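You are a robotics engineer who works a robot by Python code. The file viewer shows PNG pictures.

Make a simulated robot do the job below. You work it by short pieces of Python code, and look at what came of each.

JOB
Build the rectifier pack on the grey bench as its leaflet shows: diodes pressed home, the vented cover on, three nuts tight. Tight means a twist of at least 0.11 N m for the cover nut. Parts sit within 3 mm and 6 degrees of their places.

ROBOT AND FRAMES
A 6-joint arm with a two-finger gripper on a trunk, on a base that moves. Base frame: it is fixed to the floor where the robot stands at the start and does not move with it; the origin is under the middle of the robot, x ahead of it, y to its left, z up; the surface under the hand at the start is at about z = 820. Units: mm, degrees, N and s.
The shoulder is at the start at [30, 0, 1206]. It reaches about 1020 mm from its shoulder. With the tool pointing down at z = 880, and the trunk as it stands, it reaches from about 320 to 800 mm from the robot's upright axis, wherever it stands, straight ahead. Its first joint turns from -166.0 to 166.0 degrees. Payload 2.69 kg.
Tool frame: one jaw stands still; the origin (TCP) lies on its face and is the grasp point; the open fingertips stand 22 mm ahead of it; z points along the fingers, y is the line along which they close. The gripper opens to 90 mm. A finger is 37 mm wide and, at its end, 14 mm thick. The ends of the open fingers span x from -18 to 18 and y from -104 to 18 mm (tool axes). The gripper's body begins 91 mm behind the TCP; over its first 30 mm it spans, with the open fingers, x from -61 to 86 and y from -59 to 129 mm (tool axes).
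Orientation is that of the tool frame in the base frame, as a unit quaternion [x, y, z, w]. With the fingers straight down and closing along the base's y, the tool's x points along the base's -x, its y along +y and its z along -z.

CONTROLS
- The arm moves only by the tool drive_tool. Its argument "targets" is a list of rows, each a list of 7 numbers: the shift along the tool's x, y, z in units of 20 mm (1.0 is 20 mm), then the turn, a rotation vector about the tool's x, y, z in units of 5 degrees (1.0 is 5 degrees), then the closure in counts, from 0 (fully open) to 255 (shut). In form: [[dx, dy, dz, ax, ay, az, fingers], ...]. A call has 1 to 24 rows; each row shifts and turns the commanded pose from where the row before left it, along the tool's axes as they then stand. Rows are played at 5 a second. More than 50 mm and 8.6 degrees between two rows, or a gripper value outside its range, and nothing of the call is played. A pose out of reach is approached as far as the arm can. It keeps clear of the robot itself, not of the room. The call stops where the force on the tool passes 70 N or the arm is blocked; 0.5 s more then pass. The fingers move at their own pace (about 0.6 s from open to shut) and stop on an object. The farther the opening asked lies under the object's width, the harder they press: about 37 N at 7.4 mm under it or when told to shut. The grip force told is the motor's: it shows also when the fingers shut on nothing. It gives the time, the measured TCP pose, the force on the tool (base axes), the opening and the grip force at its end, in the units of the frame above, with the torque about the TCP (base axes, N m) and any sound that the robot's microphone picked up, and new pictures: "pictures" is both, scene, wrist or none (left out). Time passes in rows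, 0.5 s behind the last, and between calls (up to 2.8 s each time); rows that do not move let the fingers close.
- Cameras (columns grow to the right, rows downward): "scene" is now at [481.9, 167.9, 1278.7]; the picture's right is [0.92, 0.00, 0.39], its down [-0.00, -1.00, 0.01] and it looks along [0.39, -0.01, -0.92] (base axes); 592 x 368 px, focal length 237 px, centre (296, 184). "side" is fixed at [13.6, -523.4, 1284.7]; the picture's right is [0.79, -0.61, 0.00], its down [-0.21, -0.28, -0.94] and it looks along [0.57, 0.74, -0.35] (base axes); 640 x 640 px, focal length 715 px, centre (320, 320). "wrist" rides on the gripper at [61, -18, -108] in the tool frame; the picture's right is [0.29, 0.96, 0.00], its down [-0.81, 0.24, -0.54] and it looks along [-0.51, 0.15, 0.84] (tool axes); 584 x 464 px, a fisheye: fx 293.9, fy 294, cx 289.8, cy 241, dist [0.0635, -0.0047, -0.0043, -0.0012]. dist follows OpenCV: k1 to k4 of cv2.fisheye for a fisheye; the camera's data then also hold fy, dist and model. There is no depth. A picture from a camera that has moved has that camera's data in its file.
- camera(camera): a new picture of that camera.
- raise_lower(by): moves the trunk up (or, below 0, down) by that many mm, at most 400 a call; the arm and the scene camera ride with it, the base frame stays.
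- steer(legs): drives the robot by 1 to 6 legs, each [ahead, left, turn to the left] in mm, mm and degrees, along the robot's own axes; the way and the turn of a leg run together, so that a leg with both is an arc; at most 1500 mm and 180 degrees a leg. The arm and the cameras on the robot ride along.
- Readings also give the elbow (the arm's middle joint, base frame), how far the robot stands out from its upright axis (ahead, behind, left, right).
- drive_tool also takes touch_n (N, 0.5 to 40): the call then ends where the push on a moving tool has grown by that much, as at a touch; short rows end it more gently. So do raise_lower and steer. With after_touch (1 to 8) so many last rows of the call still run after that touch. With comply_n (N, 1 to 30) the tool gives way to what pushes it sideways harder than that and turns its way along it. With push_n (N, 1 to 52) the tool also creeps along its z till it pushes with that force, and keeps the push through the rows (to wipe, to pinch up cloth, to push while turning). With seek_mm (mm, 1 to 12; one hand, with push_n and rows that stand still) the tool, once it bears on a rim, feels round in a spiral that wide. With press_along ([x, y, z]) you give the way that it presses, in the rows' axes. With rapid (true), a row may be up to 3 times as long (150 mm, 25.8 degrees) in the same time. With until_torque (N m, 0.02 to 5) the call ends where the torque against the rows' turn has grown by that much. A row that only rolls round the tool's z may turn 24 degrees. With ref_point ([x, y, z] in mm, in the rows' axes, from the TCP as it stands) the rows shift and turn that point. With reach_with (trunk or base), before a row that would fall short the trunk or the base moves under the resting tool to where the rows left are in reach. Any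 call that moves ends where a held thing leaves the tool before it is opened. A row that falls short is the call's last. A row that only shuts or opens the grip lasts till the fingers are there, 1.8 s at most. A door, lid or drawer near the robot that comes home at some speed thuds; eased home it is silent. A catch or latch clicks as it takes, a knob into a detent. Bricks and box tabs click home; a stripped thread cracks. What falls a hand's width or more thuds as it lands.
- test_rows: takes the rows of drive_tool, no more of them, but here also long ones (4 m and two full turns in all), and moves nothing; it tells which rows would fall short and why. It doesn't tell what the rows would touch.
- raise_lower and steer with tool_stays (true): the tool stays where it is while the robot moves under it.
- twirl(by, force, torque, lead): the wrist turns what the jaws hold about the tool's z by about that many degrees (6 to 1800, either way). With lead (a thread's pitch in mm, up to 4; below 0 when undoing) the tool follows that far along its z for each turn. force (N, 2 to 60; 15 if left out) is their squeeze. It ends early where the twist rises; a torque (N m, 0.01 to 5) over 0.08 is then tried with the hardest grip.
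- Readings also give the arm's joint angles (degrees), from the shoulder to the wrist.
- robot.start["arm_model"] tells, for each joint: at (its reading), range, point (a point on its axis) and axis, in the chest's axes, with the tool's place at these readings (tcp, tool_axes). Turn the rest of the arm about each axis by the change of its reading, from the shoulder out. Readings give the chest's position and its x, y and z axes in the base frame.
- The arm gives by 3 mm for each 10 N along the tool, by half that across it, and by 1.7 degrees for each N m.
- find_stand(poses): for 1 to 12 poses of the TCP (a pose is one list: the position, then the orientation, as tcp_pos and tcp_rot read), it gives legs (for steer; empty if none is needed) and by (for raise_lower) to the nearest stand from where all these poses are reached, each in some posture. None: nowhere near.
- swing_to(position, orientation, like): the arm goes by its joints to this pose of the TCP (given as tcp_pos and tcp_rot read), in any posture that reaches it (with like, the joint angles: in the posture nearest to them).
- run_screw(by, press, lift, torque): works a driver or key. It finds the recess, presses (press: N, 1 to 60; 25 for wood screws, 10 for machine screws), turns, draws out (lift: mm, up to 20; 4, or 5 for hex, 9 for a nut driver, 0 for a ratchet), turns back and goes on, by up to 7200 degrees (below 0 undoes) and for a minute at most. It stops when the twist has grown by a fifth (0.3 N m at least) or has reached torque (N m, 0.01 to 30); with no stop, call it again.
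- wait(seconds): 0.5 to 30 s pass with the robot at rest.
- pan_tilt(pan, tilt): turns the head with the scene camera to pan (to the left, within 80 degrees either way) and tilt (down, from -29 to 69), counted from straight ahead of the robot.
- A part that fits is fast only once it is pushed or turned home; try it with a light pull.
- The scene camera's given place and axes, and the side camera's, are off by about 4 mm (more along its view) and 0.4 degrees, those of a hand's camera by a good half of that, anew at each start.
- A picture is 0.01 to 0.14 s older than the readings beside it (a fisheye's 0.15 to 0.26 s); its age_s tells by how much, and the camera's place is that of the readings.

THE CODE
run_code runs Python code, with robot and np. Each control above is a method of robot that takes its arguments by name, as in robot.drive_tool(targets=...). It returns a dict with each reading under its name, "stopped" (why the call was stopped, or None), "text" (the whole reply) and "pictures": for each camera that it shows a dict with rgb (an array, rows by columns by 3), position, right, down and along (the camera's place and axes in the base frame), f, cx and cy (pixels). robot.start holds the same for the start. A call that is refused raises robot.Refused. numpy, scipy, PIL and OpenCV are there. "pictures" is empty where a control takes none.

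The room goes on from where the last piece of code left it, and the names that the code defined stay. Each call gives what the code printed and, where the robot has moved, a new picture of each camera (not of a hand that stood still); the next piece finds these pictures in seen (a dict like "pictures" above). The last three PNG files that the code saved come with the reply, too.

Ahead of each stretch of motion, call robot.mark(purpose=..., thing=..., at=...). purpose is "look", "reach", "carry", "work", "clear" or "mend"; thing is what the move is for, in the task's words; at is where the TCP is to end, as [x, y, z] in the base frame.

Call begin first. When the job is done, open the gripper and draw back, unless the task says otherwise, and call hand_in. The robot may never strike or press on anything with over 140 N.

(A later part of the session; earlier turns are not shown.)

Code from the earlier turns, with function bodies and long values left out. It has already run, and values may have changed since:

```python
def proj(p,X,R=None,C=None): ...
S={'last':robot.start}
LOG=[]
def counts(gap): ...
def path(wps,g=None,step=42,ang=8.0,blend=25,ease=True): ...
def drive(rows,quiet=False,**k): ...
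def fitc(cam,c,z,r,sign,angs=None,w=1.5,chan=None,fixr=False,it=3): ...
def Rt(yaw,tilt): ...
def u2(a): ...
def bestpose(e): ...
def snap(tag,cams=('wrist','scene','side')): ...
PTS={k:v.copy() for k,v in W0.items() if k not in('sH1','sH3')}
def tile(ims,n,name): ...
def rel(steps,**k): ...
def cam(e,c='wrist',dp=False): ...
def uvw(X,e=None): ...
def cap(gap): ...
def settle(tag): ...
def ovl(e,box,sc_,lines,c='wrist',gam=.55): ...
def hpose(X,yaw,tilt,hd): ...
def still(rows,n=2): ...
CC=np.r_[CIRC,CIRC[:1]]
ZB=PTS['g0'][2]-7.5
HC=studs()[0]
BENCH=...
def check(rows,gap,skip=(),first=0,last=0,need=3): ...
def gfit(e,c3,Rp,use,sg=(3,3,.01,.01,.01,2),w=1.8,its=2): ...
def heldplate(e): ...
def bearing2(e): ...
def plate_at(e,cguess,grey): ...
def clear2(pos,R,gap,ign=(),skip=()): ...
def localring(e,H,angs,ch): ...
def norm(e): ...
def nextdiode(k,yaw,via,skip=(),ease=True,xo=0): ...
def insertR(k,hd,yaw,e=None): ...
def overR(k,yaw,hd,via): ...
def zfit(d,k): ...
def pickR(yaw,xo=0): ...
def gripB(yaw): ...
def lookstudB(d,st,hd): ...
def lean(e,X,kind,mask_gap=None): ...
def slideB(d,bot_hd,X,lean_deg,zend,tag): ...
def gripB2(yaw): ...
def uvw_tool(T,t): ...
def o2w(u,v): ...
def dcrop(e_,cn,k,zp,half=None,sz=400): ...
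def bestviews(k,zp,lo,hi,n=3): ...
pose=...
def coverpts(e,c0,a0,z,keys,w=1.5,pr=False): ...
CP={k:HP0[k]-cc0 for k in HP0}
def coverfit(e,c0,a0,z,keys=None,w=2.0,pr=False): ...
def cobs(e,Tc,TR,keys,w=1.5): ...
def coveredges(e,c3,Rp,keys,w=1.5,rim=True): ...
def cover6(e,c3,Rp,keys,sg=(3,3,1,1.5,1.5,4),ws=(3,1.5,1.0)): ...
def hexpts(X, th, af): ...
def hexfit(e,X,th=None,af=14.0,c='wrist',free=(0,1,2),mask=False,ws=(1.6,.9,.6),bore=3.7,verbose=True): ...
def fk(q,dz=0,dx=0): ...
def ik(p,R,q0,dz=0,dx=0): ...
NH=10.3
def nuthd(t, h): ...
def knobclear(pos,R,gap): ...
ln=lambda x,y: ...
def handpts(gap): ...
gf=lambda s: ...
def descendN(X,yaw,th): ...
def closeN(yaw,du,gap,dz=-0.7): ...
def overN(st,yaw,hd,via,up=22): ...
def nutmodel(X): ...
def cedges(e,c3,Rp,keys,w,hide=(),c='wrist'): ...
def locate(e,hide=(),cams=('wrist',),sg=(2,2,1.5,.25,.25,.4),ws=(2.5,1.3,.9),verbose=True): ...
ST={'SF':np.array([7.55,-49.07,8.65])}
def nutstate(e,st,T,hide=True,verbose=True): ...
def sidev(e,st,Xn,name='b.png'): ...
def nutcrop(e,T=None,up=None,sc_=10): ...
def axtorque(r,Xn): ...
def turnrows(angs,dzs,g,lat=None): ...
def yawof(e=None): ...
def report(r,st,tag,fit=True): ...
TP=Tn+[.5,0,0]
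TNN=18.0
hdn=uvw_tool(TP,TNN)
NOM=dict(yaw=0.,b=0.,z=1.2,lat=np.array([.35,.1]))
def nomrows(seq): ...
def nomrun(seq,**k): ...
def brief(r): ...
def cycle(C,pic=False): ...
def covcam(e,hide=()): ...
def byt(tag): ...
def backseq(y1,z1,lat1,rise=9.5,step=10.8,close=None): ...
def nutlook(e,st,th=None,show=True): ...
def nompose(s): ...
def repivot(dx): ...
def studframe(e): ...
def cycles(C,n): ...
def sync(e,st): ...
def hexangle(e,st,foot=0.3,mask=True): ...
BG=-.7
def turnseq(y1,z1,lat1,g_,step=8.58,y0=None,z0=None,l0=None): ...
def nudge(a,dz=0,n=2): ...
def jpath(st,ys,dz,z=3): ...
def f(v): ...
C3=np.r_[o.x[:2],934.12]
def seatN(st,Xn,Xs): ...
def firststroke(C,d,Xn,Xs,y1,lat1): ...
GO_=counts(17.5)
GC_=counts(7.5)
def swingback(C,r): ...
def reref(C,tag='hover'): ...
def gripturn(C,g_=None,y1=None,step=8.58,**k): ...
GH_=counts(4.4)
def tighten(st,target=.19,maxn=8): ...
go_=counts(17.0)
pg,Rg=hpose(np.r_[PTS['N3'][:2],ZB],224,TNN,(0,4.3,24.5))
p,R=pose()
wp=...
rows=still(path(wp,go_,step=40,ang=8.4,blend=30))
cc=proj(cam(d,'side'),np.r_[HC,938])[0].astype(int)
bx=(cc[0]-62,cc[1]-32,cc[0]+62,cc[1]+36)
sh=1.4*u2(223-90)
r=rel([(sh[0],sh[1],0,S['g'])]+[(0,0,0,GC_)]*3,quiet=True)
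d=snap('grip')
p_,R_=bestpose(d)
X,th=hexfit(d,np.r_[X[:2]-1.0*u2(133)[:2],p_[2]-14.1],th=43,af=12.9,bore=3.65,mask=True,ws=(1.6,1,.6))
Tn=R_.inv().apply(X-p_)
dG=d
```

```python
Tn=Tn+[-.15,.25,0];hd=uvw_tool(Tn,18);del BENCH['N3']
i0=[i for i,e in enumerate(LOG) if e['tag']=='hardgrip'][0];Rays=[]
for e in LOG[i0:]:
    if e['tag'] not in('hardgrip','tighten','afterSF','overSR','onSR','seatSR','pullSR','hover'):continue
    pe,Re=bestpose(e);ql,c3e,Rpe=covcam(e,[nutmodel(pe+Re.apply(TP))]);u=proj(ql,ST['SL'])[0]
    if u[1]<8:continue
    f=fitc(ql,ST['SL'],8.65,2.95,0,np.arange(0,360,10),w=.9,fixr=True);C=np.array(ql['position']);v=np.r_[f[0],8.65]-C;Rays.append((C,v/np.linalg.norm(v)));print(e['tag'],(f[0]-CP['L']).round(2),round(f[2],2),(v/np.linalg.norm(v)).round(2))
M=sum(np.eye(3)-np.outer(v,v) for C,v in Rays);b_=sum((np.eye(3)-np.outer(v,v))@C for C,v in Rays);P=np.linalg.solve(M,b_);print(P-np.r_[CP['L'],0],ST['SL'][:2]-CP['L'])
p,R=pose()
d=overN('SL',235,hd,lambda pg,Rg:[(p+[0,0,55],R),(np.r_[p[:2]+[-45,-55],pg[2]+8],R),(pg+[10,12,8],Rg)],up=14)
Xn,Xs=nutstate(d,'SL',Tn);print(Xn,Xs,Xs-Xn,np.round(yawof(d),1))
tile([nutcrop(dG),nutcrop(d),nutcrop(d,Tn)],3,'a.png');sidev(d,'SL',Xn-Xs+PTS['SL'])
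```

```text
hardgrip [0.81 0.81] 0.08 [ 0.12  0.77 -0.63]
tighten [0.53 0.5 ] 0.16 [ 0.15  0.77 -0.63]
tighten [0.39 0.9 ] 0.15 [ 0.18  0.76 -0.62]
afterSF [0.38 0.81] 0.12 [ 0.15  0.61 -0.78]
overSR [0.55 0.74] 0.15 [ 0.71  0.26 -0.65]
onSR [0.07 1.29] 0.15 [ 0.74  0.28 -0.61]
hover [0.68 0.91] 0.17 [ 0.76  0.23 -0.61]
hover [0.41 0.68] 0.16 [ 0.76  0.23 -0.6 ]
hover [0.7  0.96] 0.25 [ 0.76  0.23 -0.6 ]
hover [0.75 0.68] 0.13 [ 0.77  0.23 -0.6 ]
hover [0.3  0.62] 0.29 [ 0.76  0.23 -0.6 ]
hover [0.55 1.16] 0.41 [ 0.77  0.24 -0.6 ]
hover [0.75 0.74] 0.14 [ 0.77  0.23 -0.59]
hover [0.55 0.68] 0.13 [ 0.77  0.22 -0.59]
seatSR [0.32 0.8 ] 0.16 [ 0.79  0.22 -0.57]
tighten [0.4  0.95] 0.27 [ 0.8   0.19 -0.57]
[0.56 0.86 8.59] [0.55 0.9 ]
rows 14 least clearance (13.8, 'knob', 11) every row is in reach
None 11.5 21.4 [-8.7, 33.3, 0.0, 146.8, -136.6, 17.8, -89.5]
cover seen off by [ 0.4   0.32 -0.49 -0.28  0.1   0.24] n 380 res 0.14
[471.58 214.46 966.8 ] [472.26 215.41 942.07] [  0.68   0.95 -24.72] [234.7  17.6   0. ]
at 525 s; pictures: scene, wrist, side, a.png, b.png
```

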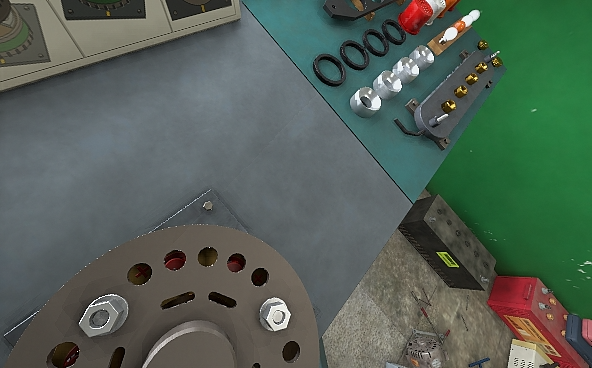

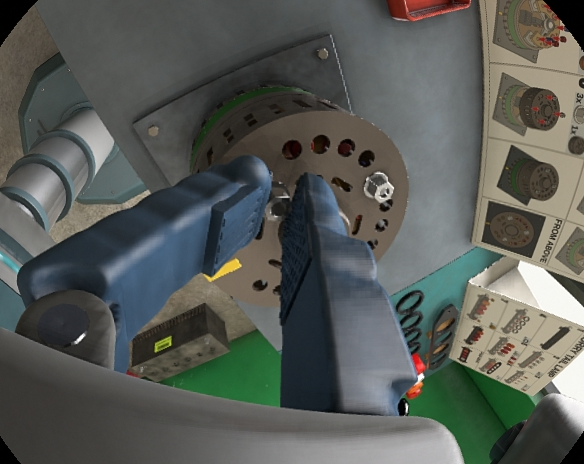

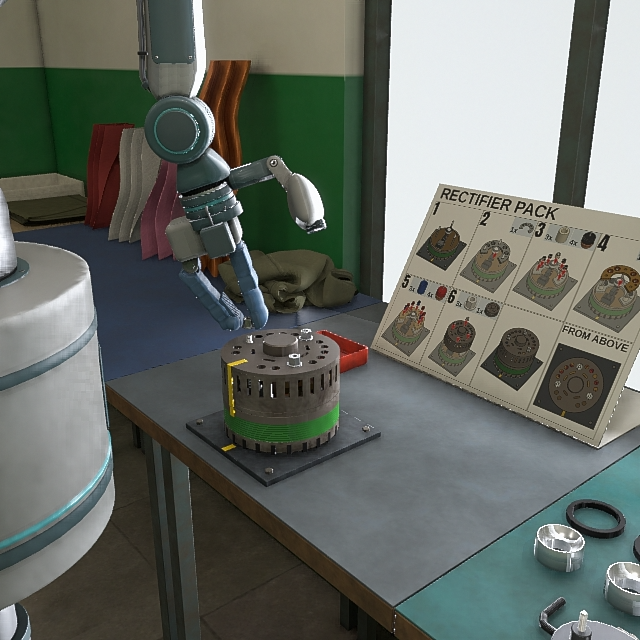

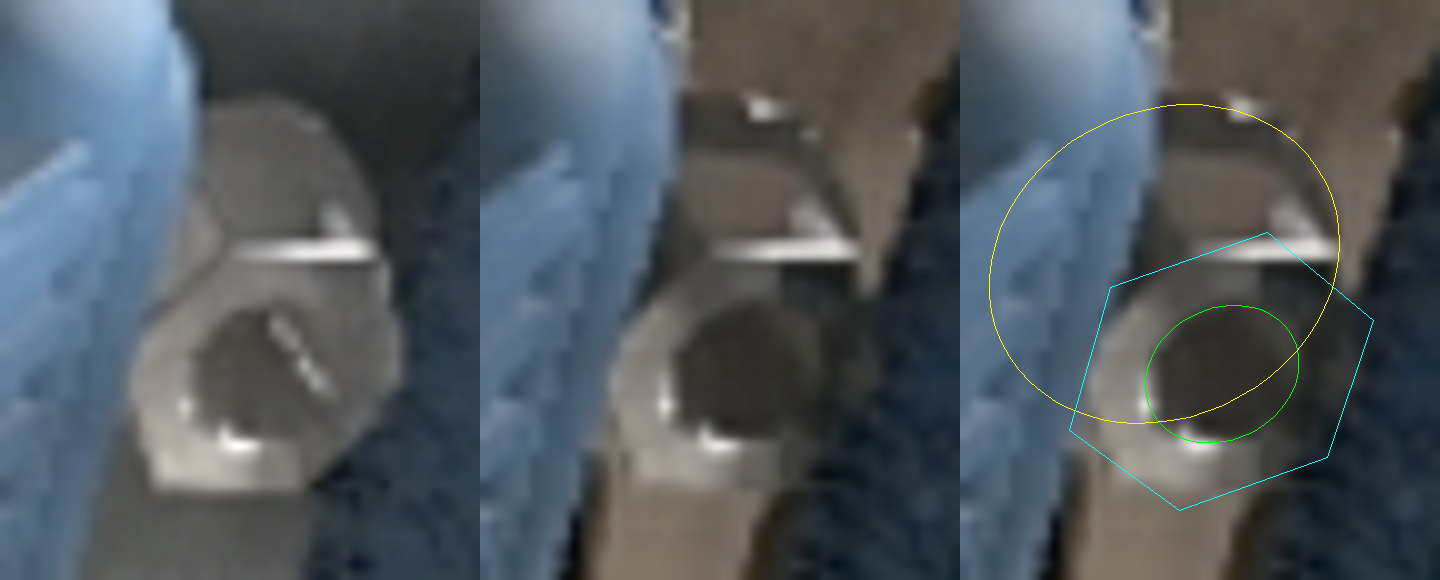

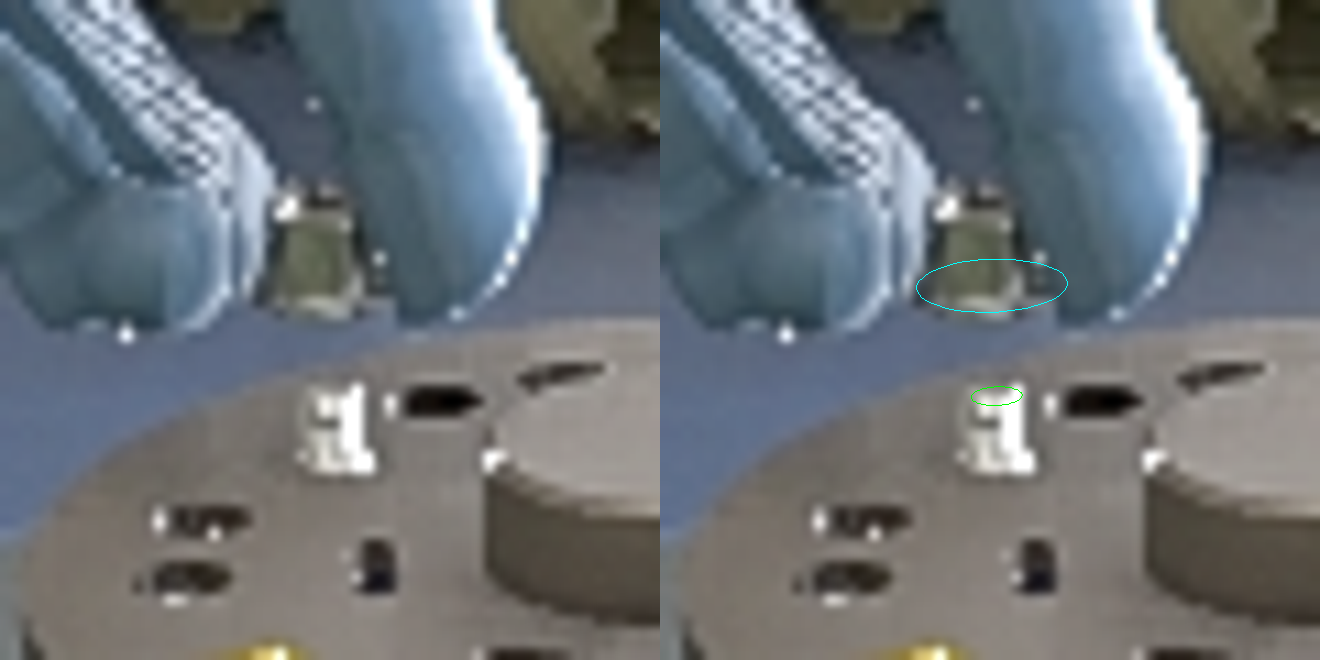

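```python
d,Xn,Xs=seatN('SL',Xn,Xs+[.25,-.2,0]);print(np.round(yawof(d),1),S['last']['joint angles'])
```

```text
stopped in row 8: the force on the tool changed by as much a F [-2.2, 1.1, 2.7] Tz 0.0 gap 11.5 21.5N z 965.5 
cover seen off by [ 0.12 -0.51  0.27 -0.36  0.02  0.23] n 378 res 0.14
stud - nut foot [-0.83 -0.29  1.53]
[234.8  17.6   0. ] [-8.6, 36.3, 0.0, 145.9, -141.0, 19.4, -84.9]
at 527 s; pictures: scene, wrist, side, a.png, b.png
```

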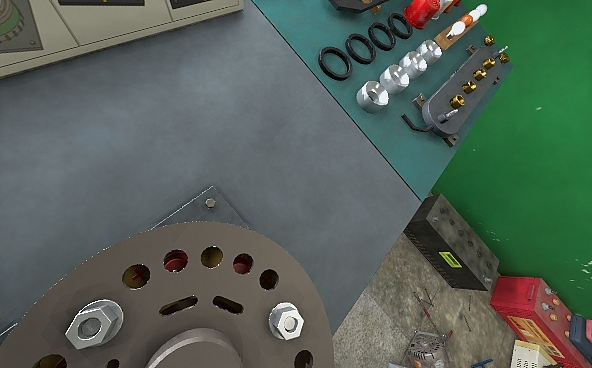

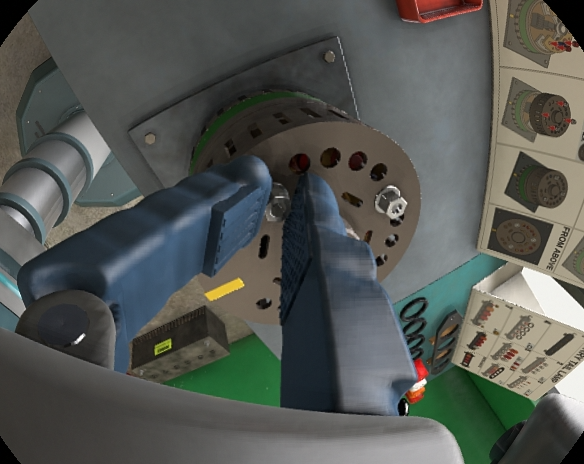

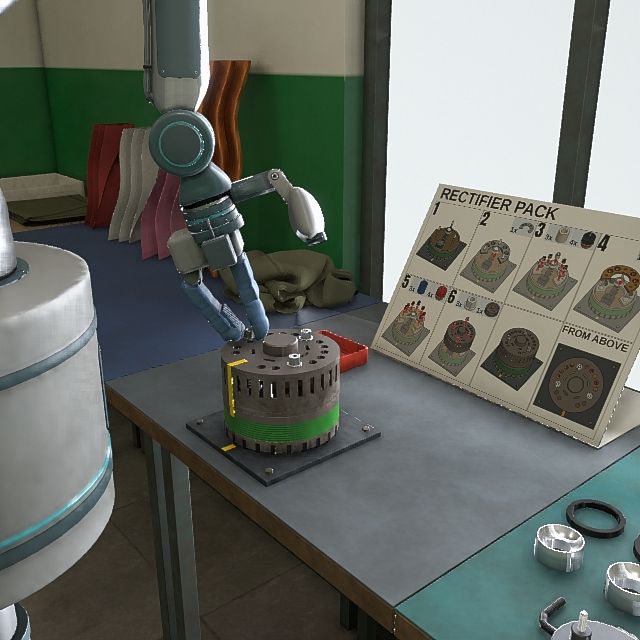

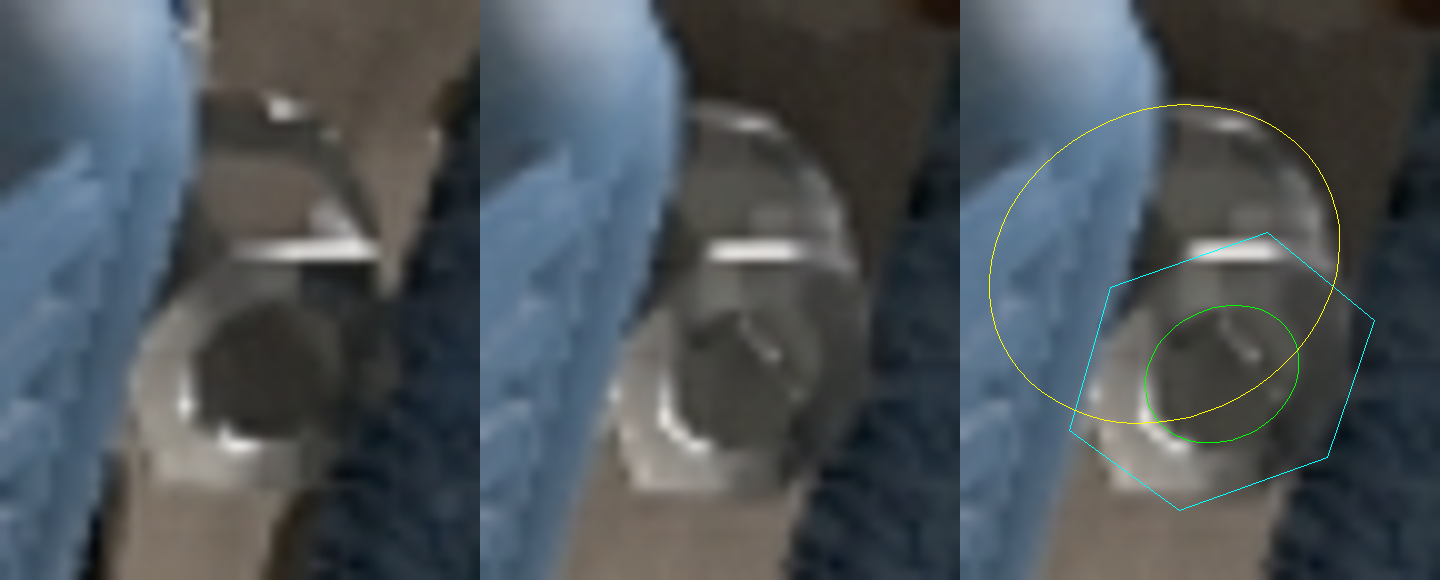

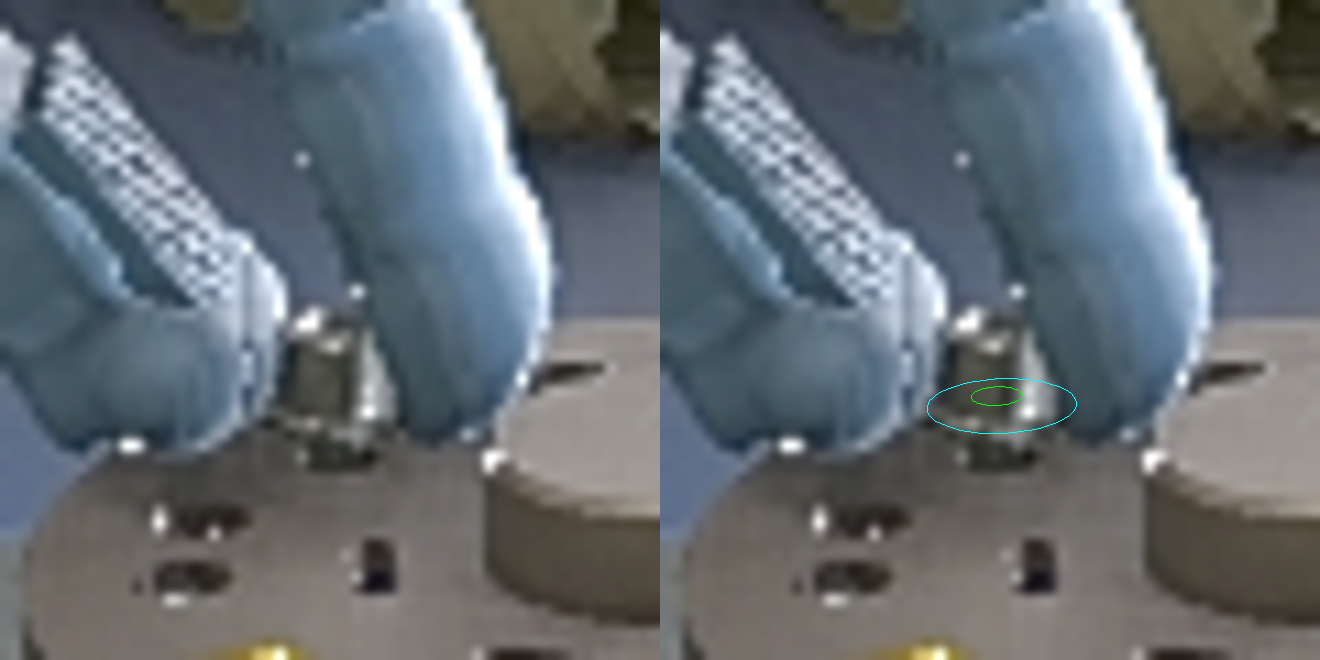

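```python
def firststroke(C,d,Xn,Xs,y1,lat1):
    F=np.array(S['last']['contact_force']);a=uvw(Xn,d);y=yawof(d)[0];y+=360*round((C['y0']-y)/360);z0=Xn[2]-NH-Xs[2]+8.65
    NOM.update(yaw=y,xo=a[0]-.2-hdn[0],b=BG,lat=-.15*F[:2],z=z0-.3*F[2]);print(NOM)
    p,R=pose();robot.mark(purpose='work',thing='nut',at=[float(x) for x in p]);dz=1.27*(y-y1)/360
    seq=[(dict(z=z0-1.0,lat=np.zeros(2)),GC_)]+turnseq(y1,z0-.7-dz,np.array(lat1),GC_,z0=z0-1.0,l0=np.zeros(2));rows,_=nomrows(seq);tx=robot.test_rows(targets=rows)['text'];print(tx[:150]);assert tx.startswith('every row')
    r=nomrun(seq,until_torque=.13);print('turn',brief(r),r['joint angles']);return r
CY=dict(st='SL',y0=215.,y1=95.,foot=5.85,zmin=1.0,dz=0.,lat1=np.array([0.2,.3]),tq=.11,n=1)
r=firststroke(CY,d,Xn,Xs,95.,[.2,.3])
if not r['stopped']:
    F=np.array(r['contact_force']);r=nomrun([(dict(z=NOM['z']+1.2+.3*F[2],lat=NOM['lat']+.1*F[:2]),GC_)]+[({},GC_)]*3);print('pull',brief(r))
d=snap('pullSL');Xh,th=hexangle(d,'SL',foot=6.,mask=False);tile([nutcrop(LOG[-2]),nutcrop(d),nutcrop(d,Tn)],3,'a.png');print(np.round(yawof(d),1))
```

```text
{'yaw': np.float64(234.76777735275775), 'b': -0.7, 'z': np.float64(6.309886746983889), 'lat': array([ 0.33, -0.17]), 'xo': np.float64(-0.8308698534315822)}
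every row is in reach
turn None F [-0.7, 1.9, -0.4] Tz 0.03 gap 11.4 20.4N z 965.3  [-1.4, 40.8, 0.0, 125.5, -1.4, 32.0, -92.5]
pull None F [0.03, 0.41, -3.83] Tz -0.01 gap 11.4 20.9N z 965.4 
pullSL yaw 95.1 hex 34.6 grip yaw mod 60 34.6 nut-stud [ 0.33 -0.31] hand foot 6.96 nut in hand [-0.8 -1. ]
[95.1 18.2 -0.3]
at 532 s; pictures: scene, wrist, side, a.png
```

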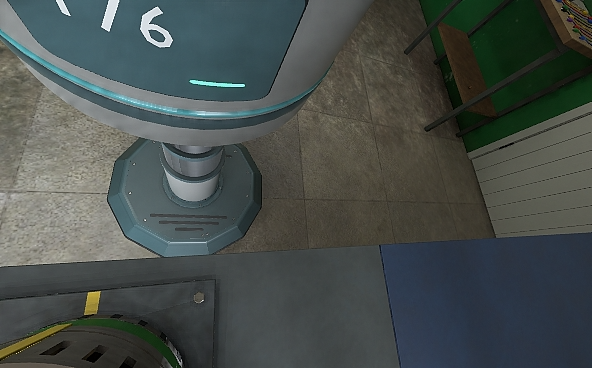

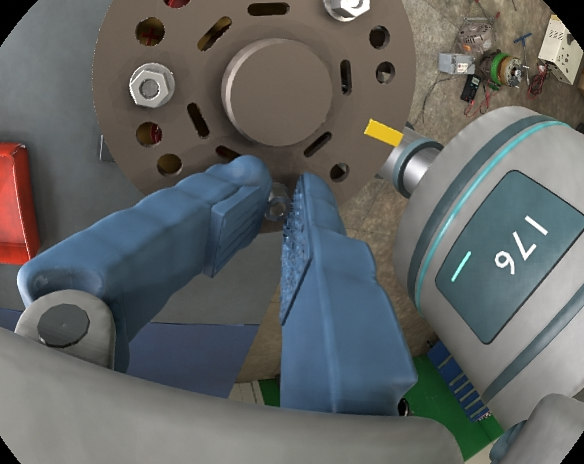

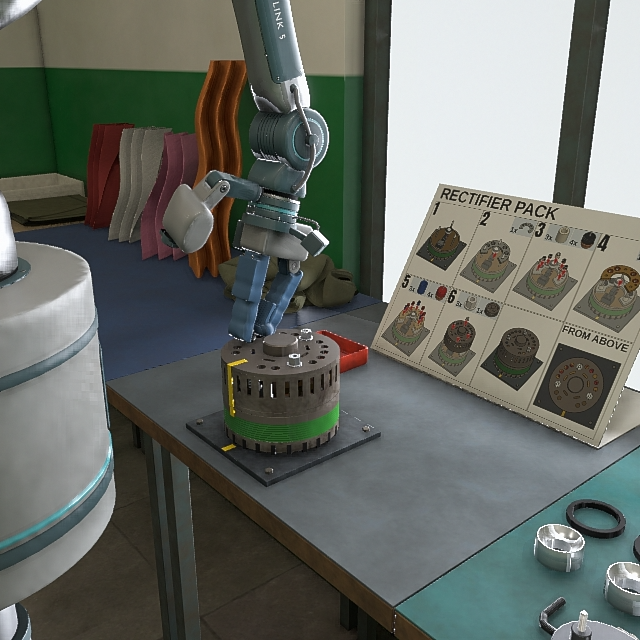

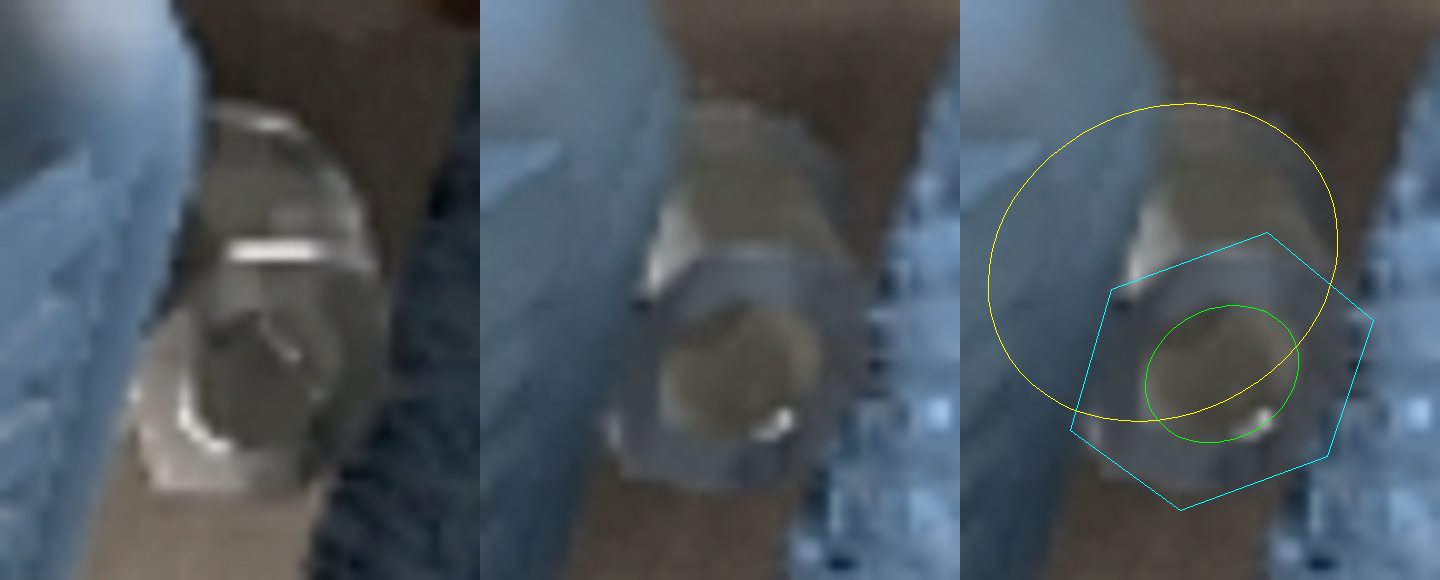

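```python
def swingback(C,r):
    F=np.array(r.get('mean force',r['contact_force']));y0=NOM['yaw'];y1=C['y0'];n=int(np.ceil(abs(y1-y0)/10.8));g_=S['g'];big=np.linalg.norm(F[:2])>4
    l0=NOM['lat']+(.15*F[:2] if big else 0);z1=max(C['foot'],C['zmin']);l1=l0-C['lat1'];seq=[(dict(lat=l0),g_)] if big else []
    seq+=[({},GO_),(dict(b=.8,z=max(NOM['z'],z1)+4),GO_)];xo=NOM.get('xo',0)
    for i in range(1,n+1):seq.append((dict(yaw=y0+(y1-y0)*i/n,b=.8-.4*i/n,z=z1+min(10,4.6+2.2*i,5.5+2*(n-i)),lat=l0+(l1-l0)*i/n,xo=xo*(1-i/n)),GO_))
    return nomrun(seq+[({},GO_)]*2,rapid=True)
def gripturn(C,g_=None,y1=None,step=8.58,**k):
    g_=GC_ if g_ is None else g_;y1=C['y1'] if y1 is None else y1;zs=max(C['foot']+C['dz'],C['zmin']);foot=C['foot']-1.27*abs(NOM['yaw']-y1)/360;ze=max(foot+C['dz'],C['zmin'])+C.get('dz1',0);l0=np.zeros(2);fr=abs(NOM['yaw']-y1)/abs(C['y0']-C['y1'])
    seq=[(dict(lat=l0,z=zs+1.8,b=.2),GO_),(dict(z=zs,b=-.3),GO_),({},g_)]+turnseq(y1,ze,C['lat1']*fr,g_,step,z0=zs,l0=l0)
    r=nomrun(seq,until_torque=k.get('tq',C['tq']));C['n']+=1;print(' turn',C['n'],brief(r))
    if not r['stopped']:C['foot']=foot
    return r
CY['foot']=5.95;CY['lat1']=np.array([.15,.5])
r=cycles(CY,4);print(CY,NOM)
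tile([nutcrop(e,TP) for e in LOG[-3:]],3,'a.png')
```

```text
hover: lat [0.72 0.06] was [-0.02 -0.01] z 11.59 was 11.45 nut-stud [0.53 0.27] flats off -3 pose [215.2  17.6  -0.2] n 445
 turn 2 None F [0.8, 0.5, 0.0] Tz 0.04 gap 11.1 18.1N z 964.4 
  hover: lat [-0.62 -0.43] was [-0.06 -0.04] z 10.98 was 11.03 nut-stud [0.57 0.2 ] flats off -2 pose [215.1  17.9   0. ] n 450
 turn 3 None F [-1.2, 1.2, -0.1] Tz 0.01 gap 11.3 17.3N z 963.1 
  hover: lat [ 0.91 -0.33] was [ 0.1 -0.1] z 10.8 was 10.6 nut-stud [0.44 0.25] flats off -1 pose [215.4  17.7  -0.4] n 447
 turn 4 None F [1.8, 3.7, 1.7] Tz 0.05 gap 11.5 17.9N z 963.1 
  hover: lat [ 0.3  -0.94] was [0.13 0.26] z 10.09 was 10.18 nut-stud [0.49 0.16] flats off -2 pose [215.2  17.7  -0.2] n 453
 turn 5 None F [2.8, 1.5, 2.6] Tz 0.03 gap 11.3 21.3N z 962.0 
{'st': 'SL', 'y0': 215.0, 'y1': 95.0, 'foot': np.float64(4.256666666666666), 'zmin': 1.0, 'dz': 0.0, 'lat1': array([0.49, 1.05]), 'tq': 0.11, 'n': 5} {'yaw': np.float64(95.0), 'b': -0.7, 'z': np.float64(4.256666666666666), 'lat': array([0.26, 0.93]), 'xo': 0.0}
at 565 s; pictures: scene, wrist, side, a.png
```

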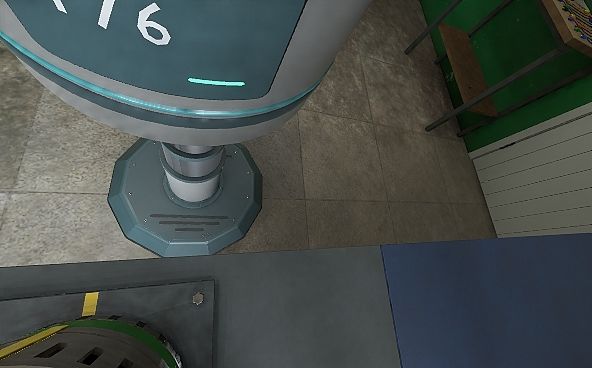

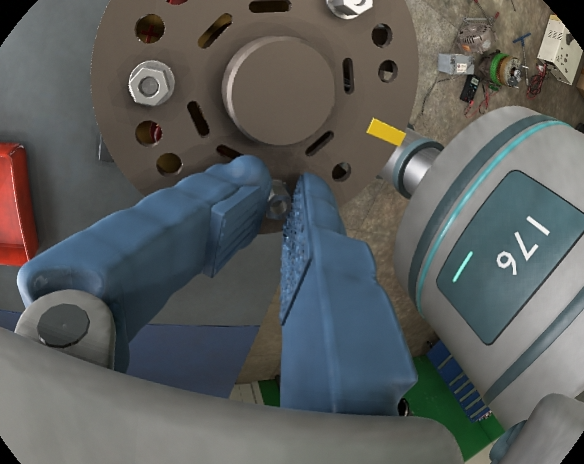

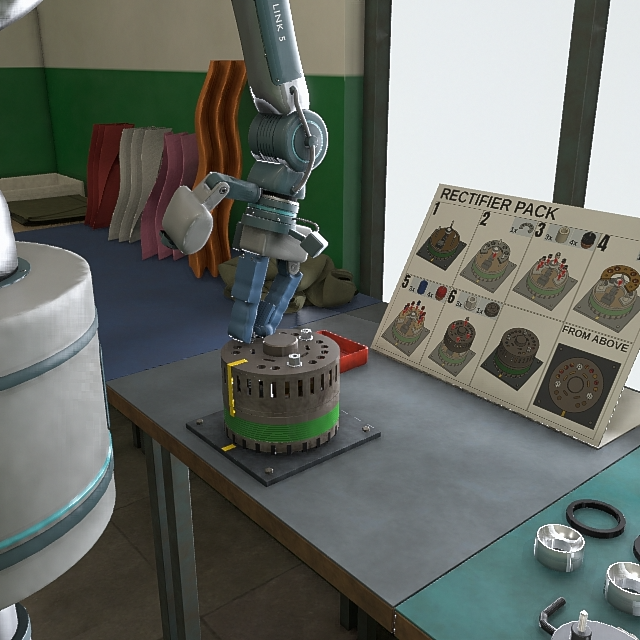

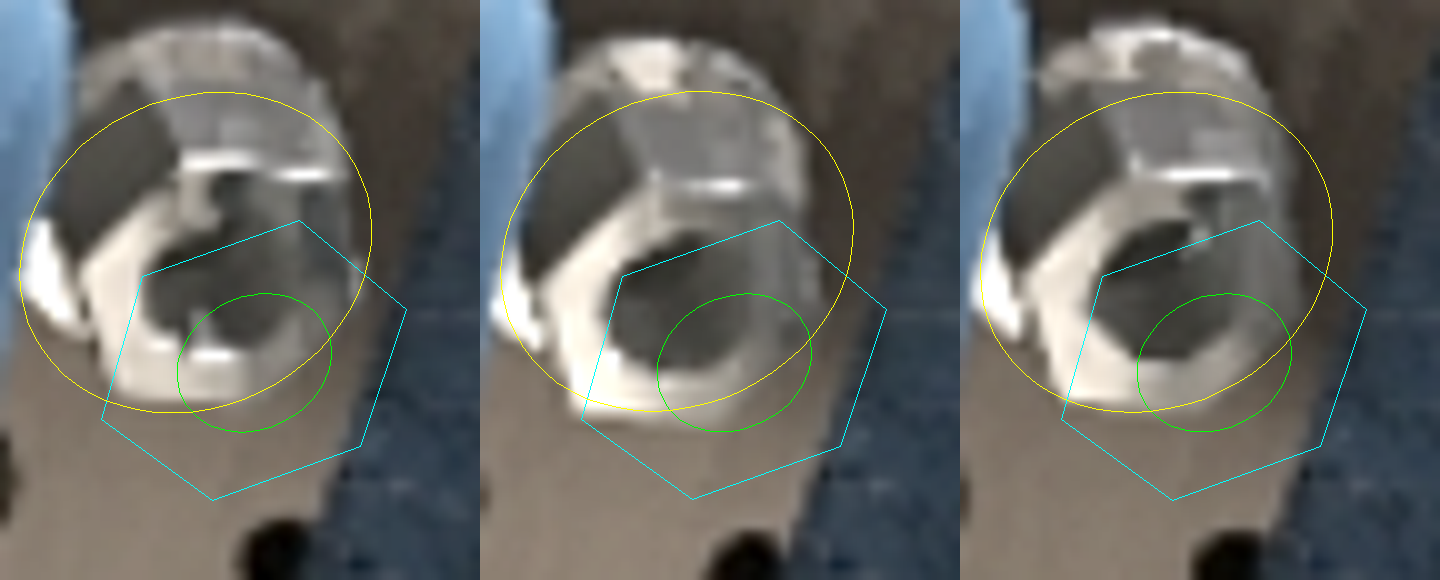

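```python
r=cycles(CY,8);print(CY,NOM)
d=settle('seatSL');print(brief(S['last']),np.round(yawof(d),1));hexangle(d,'SL',foot=.8,mask=False);tile([nutcrop(LOG[-2],TP),nutcrop(d),nutcrop(d,TP)],3,'a.png')
```

```text
hover: lat [-1.13 -0.21] was [-0.22 -0.12] z 9.37 was 9.76 nut-stud [0.54 0.02] flats off -1 pose [215.2  17.8  -0.1] n 462
 turn 6 None F [1.0, -3.0, 3.2] Tz 0.01 gap 10.7 16.5N z 964.2 
  hover: lat [-0.07 -0.01] was [-0.08  0.24] z 8.49 was 9.33 nut-stud [0.42 0.21] flats off -3 pose [215.2  17.5  -0.4] n 471
 turn 7 None F [0.5, -0.2, 3.6] Tz 0.0 gap 11.0 14.5N z 963.1 
  hover: lat [0.5  1.18] was [-0.04  0.02] z 9.86 was 8.91 nut-stud [0.42 0.23] flats off 1 pose [215.4  17.7  -0.5] n 458
 turn 8 None F [0.1, 5.5, 4.0] Tz 0.01 gap 11.6 19.0N z 961.5 
  hover: lat [-0.34 -0.37] was [0.01 0.38] z 8.1 was 8.49 nut-stud [ 0.45 -0.07] flats off -2 pose [215.2  17.4  -0.4] n 472
 turn 9 None F [-1.2, -0.5, 3.3] Tz 0.04 gap 11.3 20.6N z 960.4 
  hover: lat [0.11 0.35] was [0.1  0.04] z 7.34 was 8.06 nut-stud [0.39 0.25] flats off 0 pose [215.3  17.6  -0.4] n 465
 turn 10 None F [0.9, -1.1, 3.1] Tz 0.04 gap 11.0 15.9N z 962.5 
  hover: lat [-0.28  0.08] was [-0.07  0.09] z 8.08 was 7.64 nut-stud [0.47 0.18] flats off 0 pose [215.4  17.6  -0.1] n 463
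 turn 11 None F [1.5, -2.0, 2.8] Tz -0.01 gap 11.5 19.5N z 960.8 
  hover: lat [1.02 0.37] was [-0.12  0.16] z 6.92 was 7.22 nut-stud [ 0.47 -0.05] flats off -3 pose [215.2  17.5  -0.2] n 465
 turn 12 stopped in row 17: the torque grew by the amount asked; the  F [0.5, -1.0, 0.5] Tz -0.11 gap 11.1 21.2N z 960.4 
{'st': 'SL', 'y0': 215.0, 'y1': 95.0, 'foot': np.float64(1.716666666666666), 'zmin': 1.0, 'dz': 0.0, 'lat1': array([0.71, 0.95]), 'tq': 0.11, 'n': 12} {'yaw': np.float64(215.0), 'b': 0.39999999999999997, 'z': np.float64(6.920339365665086), 'lat': array([1.02, 0.37]), 'xo': 0.0}
None F [0.23, -0.29, 0.67] Tz 0.0 gap 11.1 21.2N z 960.4  [102.1  18.7  -0.4]
seatSL yaw 102.1 hex 39.2 grip yaw mod 60 39.2 nut-stud [-0.2   0.21] hand foot 1.93 nut in hand [ 0.14 -1.4 ]
at 624 s; pictures: scene, wrist, side, a.png
```

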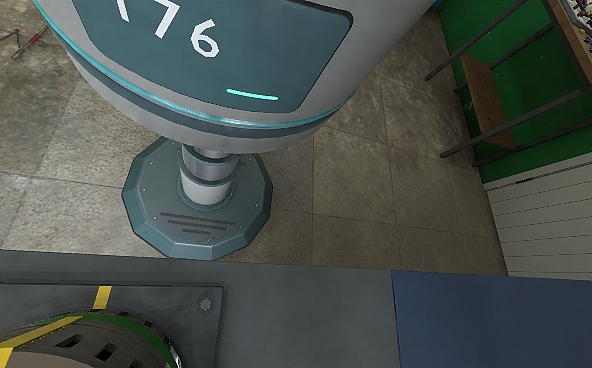

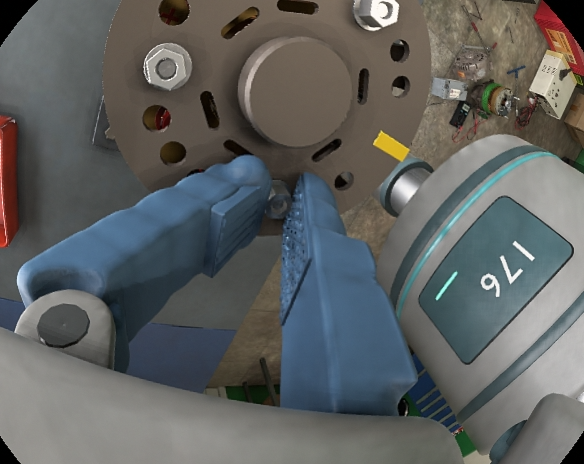

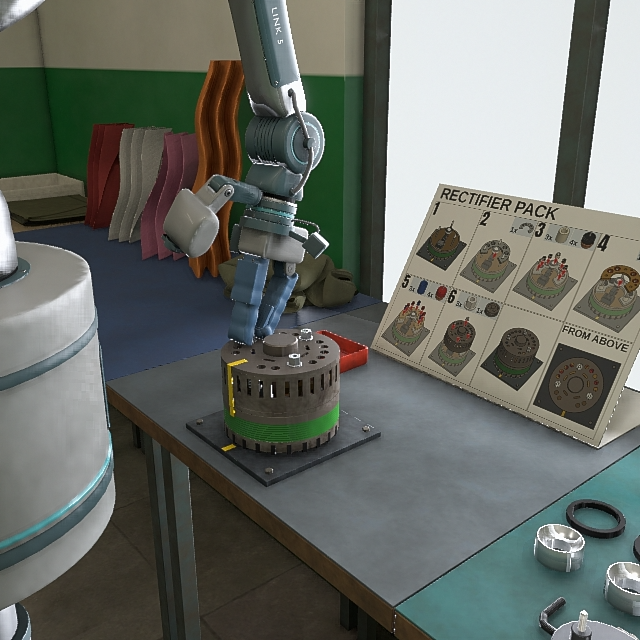

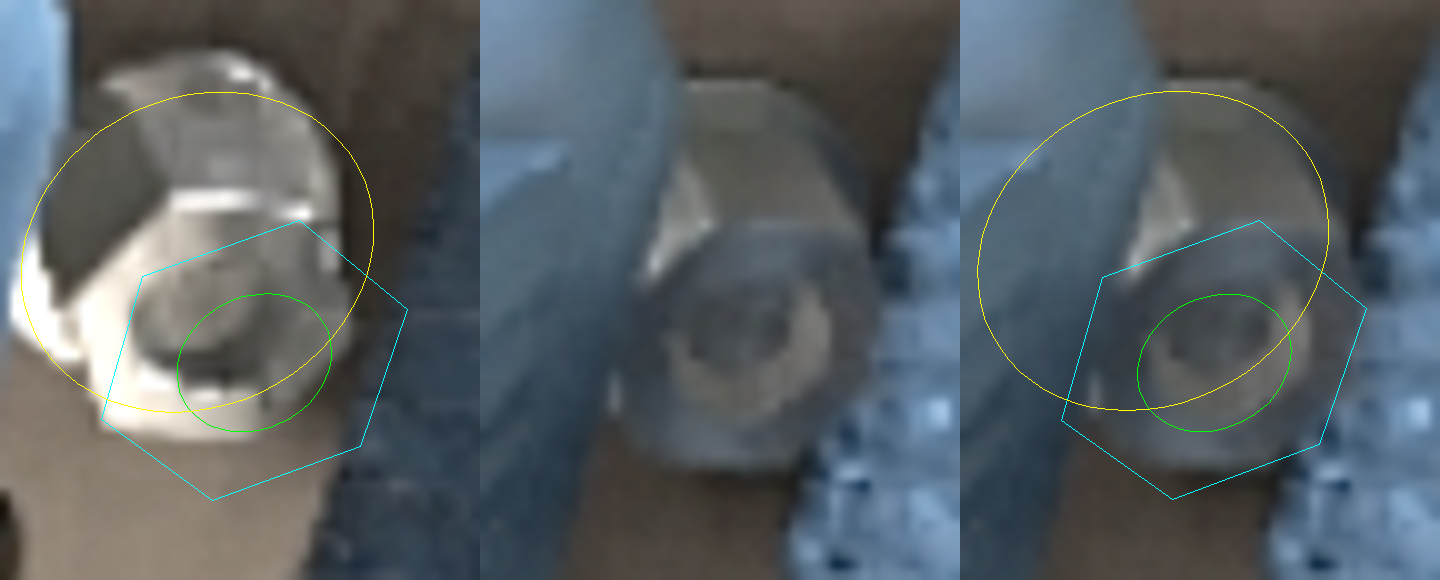

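```python
sync(d,'SL');NOM['b']=BG
r=nomrun([(dict(z=NOM['z']-.5),S['g']),({},GH_),({},GH_)]);print(brief(r))
r,T,d=tighten('SL',maxn=3)
```

```text
sync {'yaw': np.float64(102.06011405054016), 'b': 0.0, 'z': np.float64(1.932254806455262), 'lat': array([-0.03,  0.04]), 'xo': 0.0}
None F [0.42, -0.56, 3.48] Tz -0.05 gap 11.1 36.6N z 960.3 
yaw 97.8 cmd 97.1 None F [-0.34, 0.41, 3.18] Tz 0.14 gap 10.8 36.9N z 960.3  about the stud 0.139
yaw 92.6 cmd 92.1 None F [0.02, 0.84, 3.8] Tz 0.15 gap 10.8 37.2N z 960.4  about the stud 0.148
yaw 89.5 cmd 89.1 None F [-0.33, 0.65, 3.49] Tz 0.14 gap 10.8 36.9N z 960.4  about the stud 0.139
at 628 s; pictures: scene, wrist, side, a.png
```

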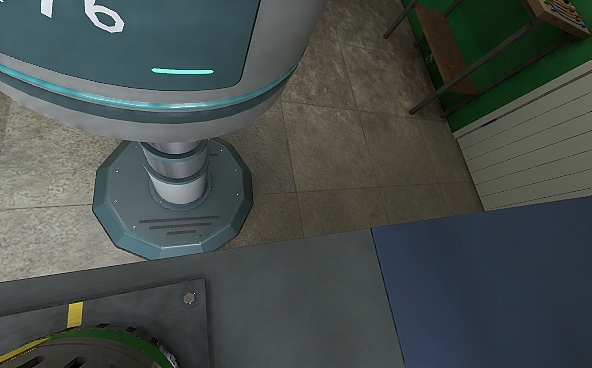

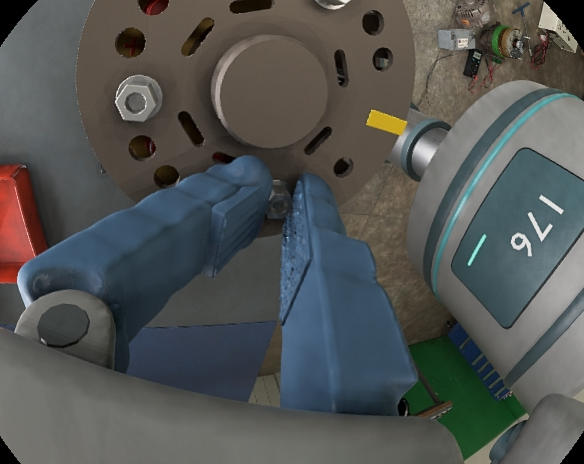

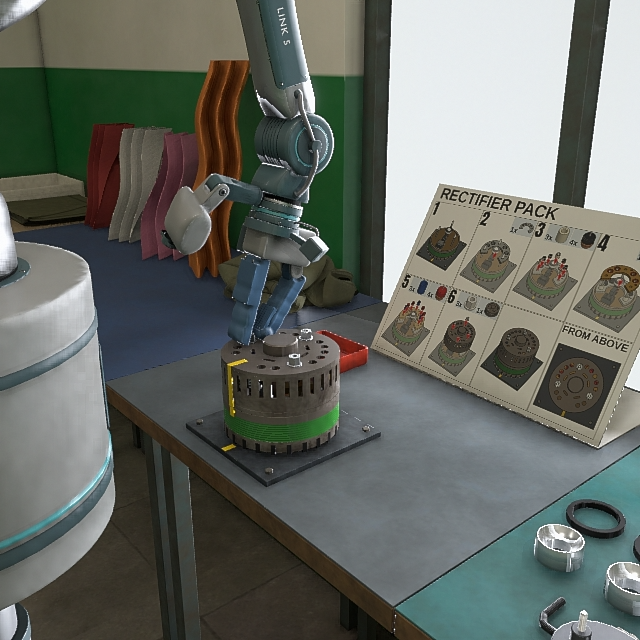

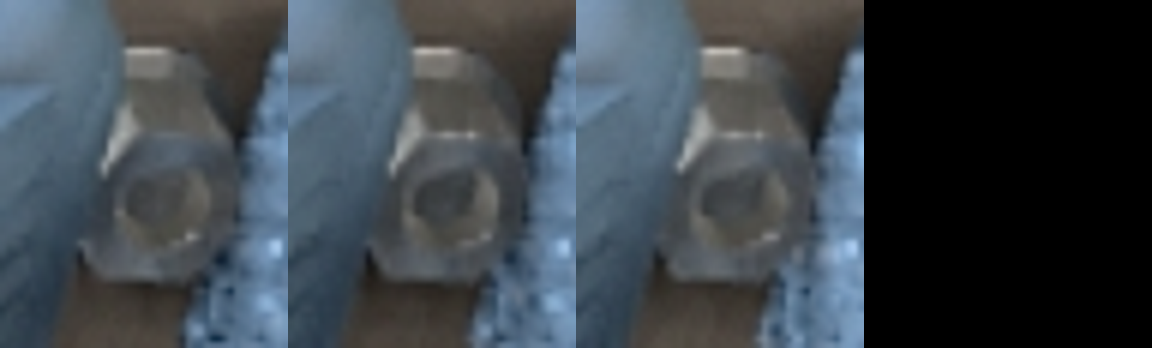

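```python
def meanT(n=4):
    T=[]
    for i in range(n):
        r=robot.wait(seconds=.5);S['last']=r;p,R=pose();T.append(axtorque(r,p+R.apply(TP+[0,.8,0])))
    print('held twist',np.round(T,3),'mean',round(float(np.mean(T)),3),r['mean force']);return float(np.mean(T))
meanT()
print([ (e['tag'],e['r']['wrist_torque'][2]) for e in LOG[131:] if e['tag'] in('hover','preN1','preN2','preN3','overSF','overSR','overSL','afterSF')])
```

```text
held twist [ 0.15  0.06  0.17 -0.01] mean 0.091 [-0.69, 0.75, 3.69]
[('preN2', 0.03), ('overSF', 0.0), ('hover', 0.0), ('hover', 0.02), ('hover', -0.03), ('afterSF', -0.01), ('preN1', -0.01), ('overSR', 0.04), ('hover', -0.01), ('hover', 0.02), ('hover', -0.02), ('hover', -0.02), ('hover', -0.01), ('hover', -0.02), ('hover', -0.03), ('hover', 0.01), ('preN3', -0.01), ('overSL', 0.02), ('hover', 0.05), ('hover', 0.01), ('hover', 0.01), ('hover', 0.0), ('hover', -0.02), ('hover', 0.0), ('hover', -0.01), ('hover', -0.03), ('hover', -0.02), ('hover', 0.0), ('hover', 0.03)]
at 630 s; pictures: scene, wrist, side
```

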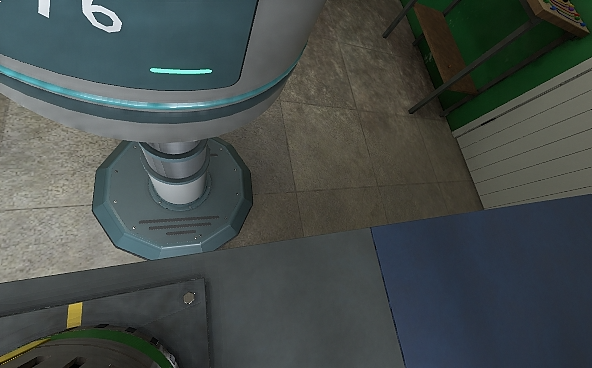

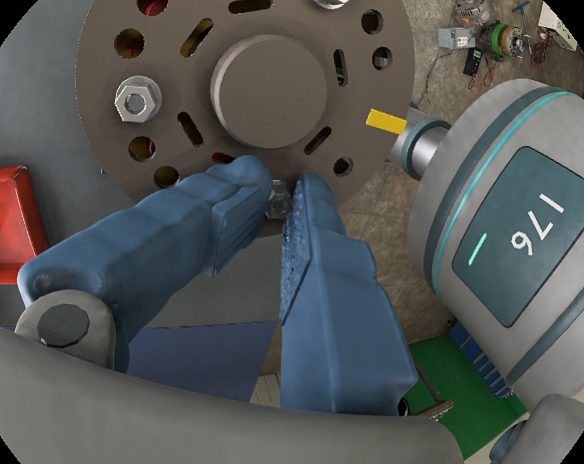

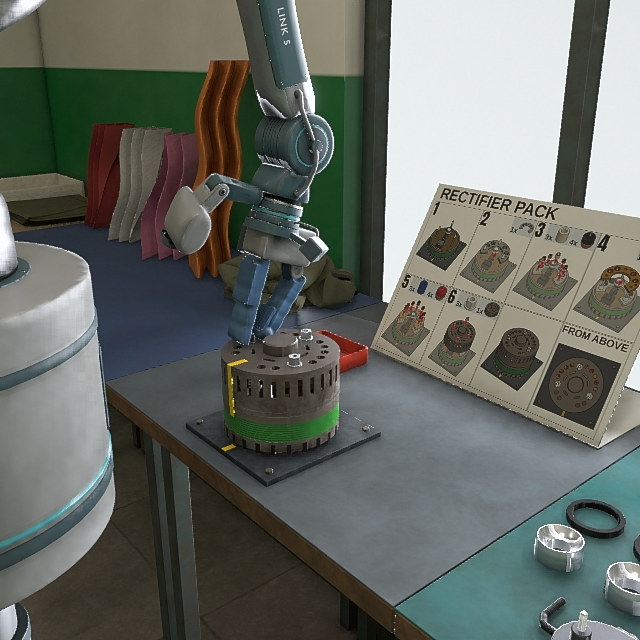

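```python
d=snap('x');sync(d,'SL');NOM['b']=BG;NOM['z']-=.3*3.5
CY.update(y0=149.5,y1=89.5,foot=.9,zmin=.9,lat1=np.array([.3,.45]));r=swingback(CY,S['last']);print(brief(r));reref(CY)
def hardgrip(C):
    r=nomrun([(dict(lat=np.zeros(2),z=C['zmin']+1.8,b=.2),GO_),(dict(z=C['zmin'],b=-.5),GO_),({},GH_),({},GH_),({},GH_)]);print(brief(r));return snap('hardgrip')
d=hardgrip(CY);hexangle(d,'SL',foot=.8,mask=False);ims=[nutcrop(d,sc_=6)];Ts=[]
for i in range(7):
    r,T=nudge(5);Ts.append(T);d=snap('tighten');ims.append(nutcrop(d,sc_=6))
    if (len(Ts)>1 and min(Ts[-2:])>=.19) or T>=.26 or r['stopped'] or 'heard' in r['text'] or r['finger_gap']>11.7:break
tile(ims,4,'a.png')
```

```text
sync {'yaw': np.float64(89.39948403433955), 'b': 0.0, 'z': np.float64(2.02393669052492), 'lat': array([ 0.1 , -0.11]), 'xo': 0.0}
None F [0.19, -0.24, -0.19] Tz 0.0 gap 16.7 0.1N z 964.3 
  hover: lat [1.01 0.66] was [-0.2  -0.56] z 6.06 was 6.4 nut-stud [ 0.26 -0.07] flats off 4 pose [149.6  18.1  -0.6] n 519
None F [1.06, 0.25, 1.89] Tz 0.02 gap 11.3 28.4N z 959.3 
hardgrip yaw 149.4 hex 28.5 grip yaw mod 60 28.5 nut-stud [ 0.16 -0.1 ] hand foot 1.25 nut in hand [ 0.19 -0.83]
yaw 144.9 cmd 144.5 None F [-0.04, 1.03, 0.2] Tz 0.17 gap 11.6 29.0N z 959.5  about the stud 0.168
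yaw 140.1 cmd 139.5 None F [2.21, 2.26, 3.11] Tz 0.25 gap 11.6 29.6N z 960.4  about the stud 0.25
yaw 134.9 cmd 134.5 None F [0.85, 1.99, 3.48] Tz 0.19 gap 12.3 30.6N z 960.7  about the stud 0.187
at 637 s; pictures: scene, wrist, side, a.png
```

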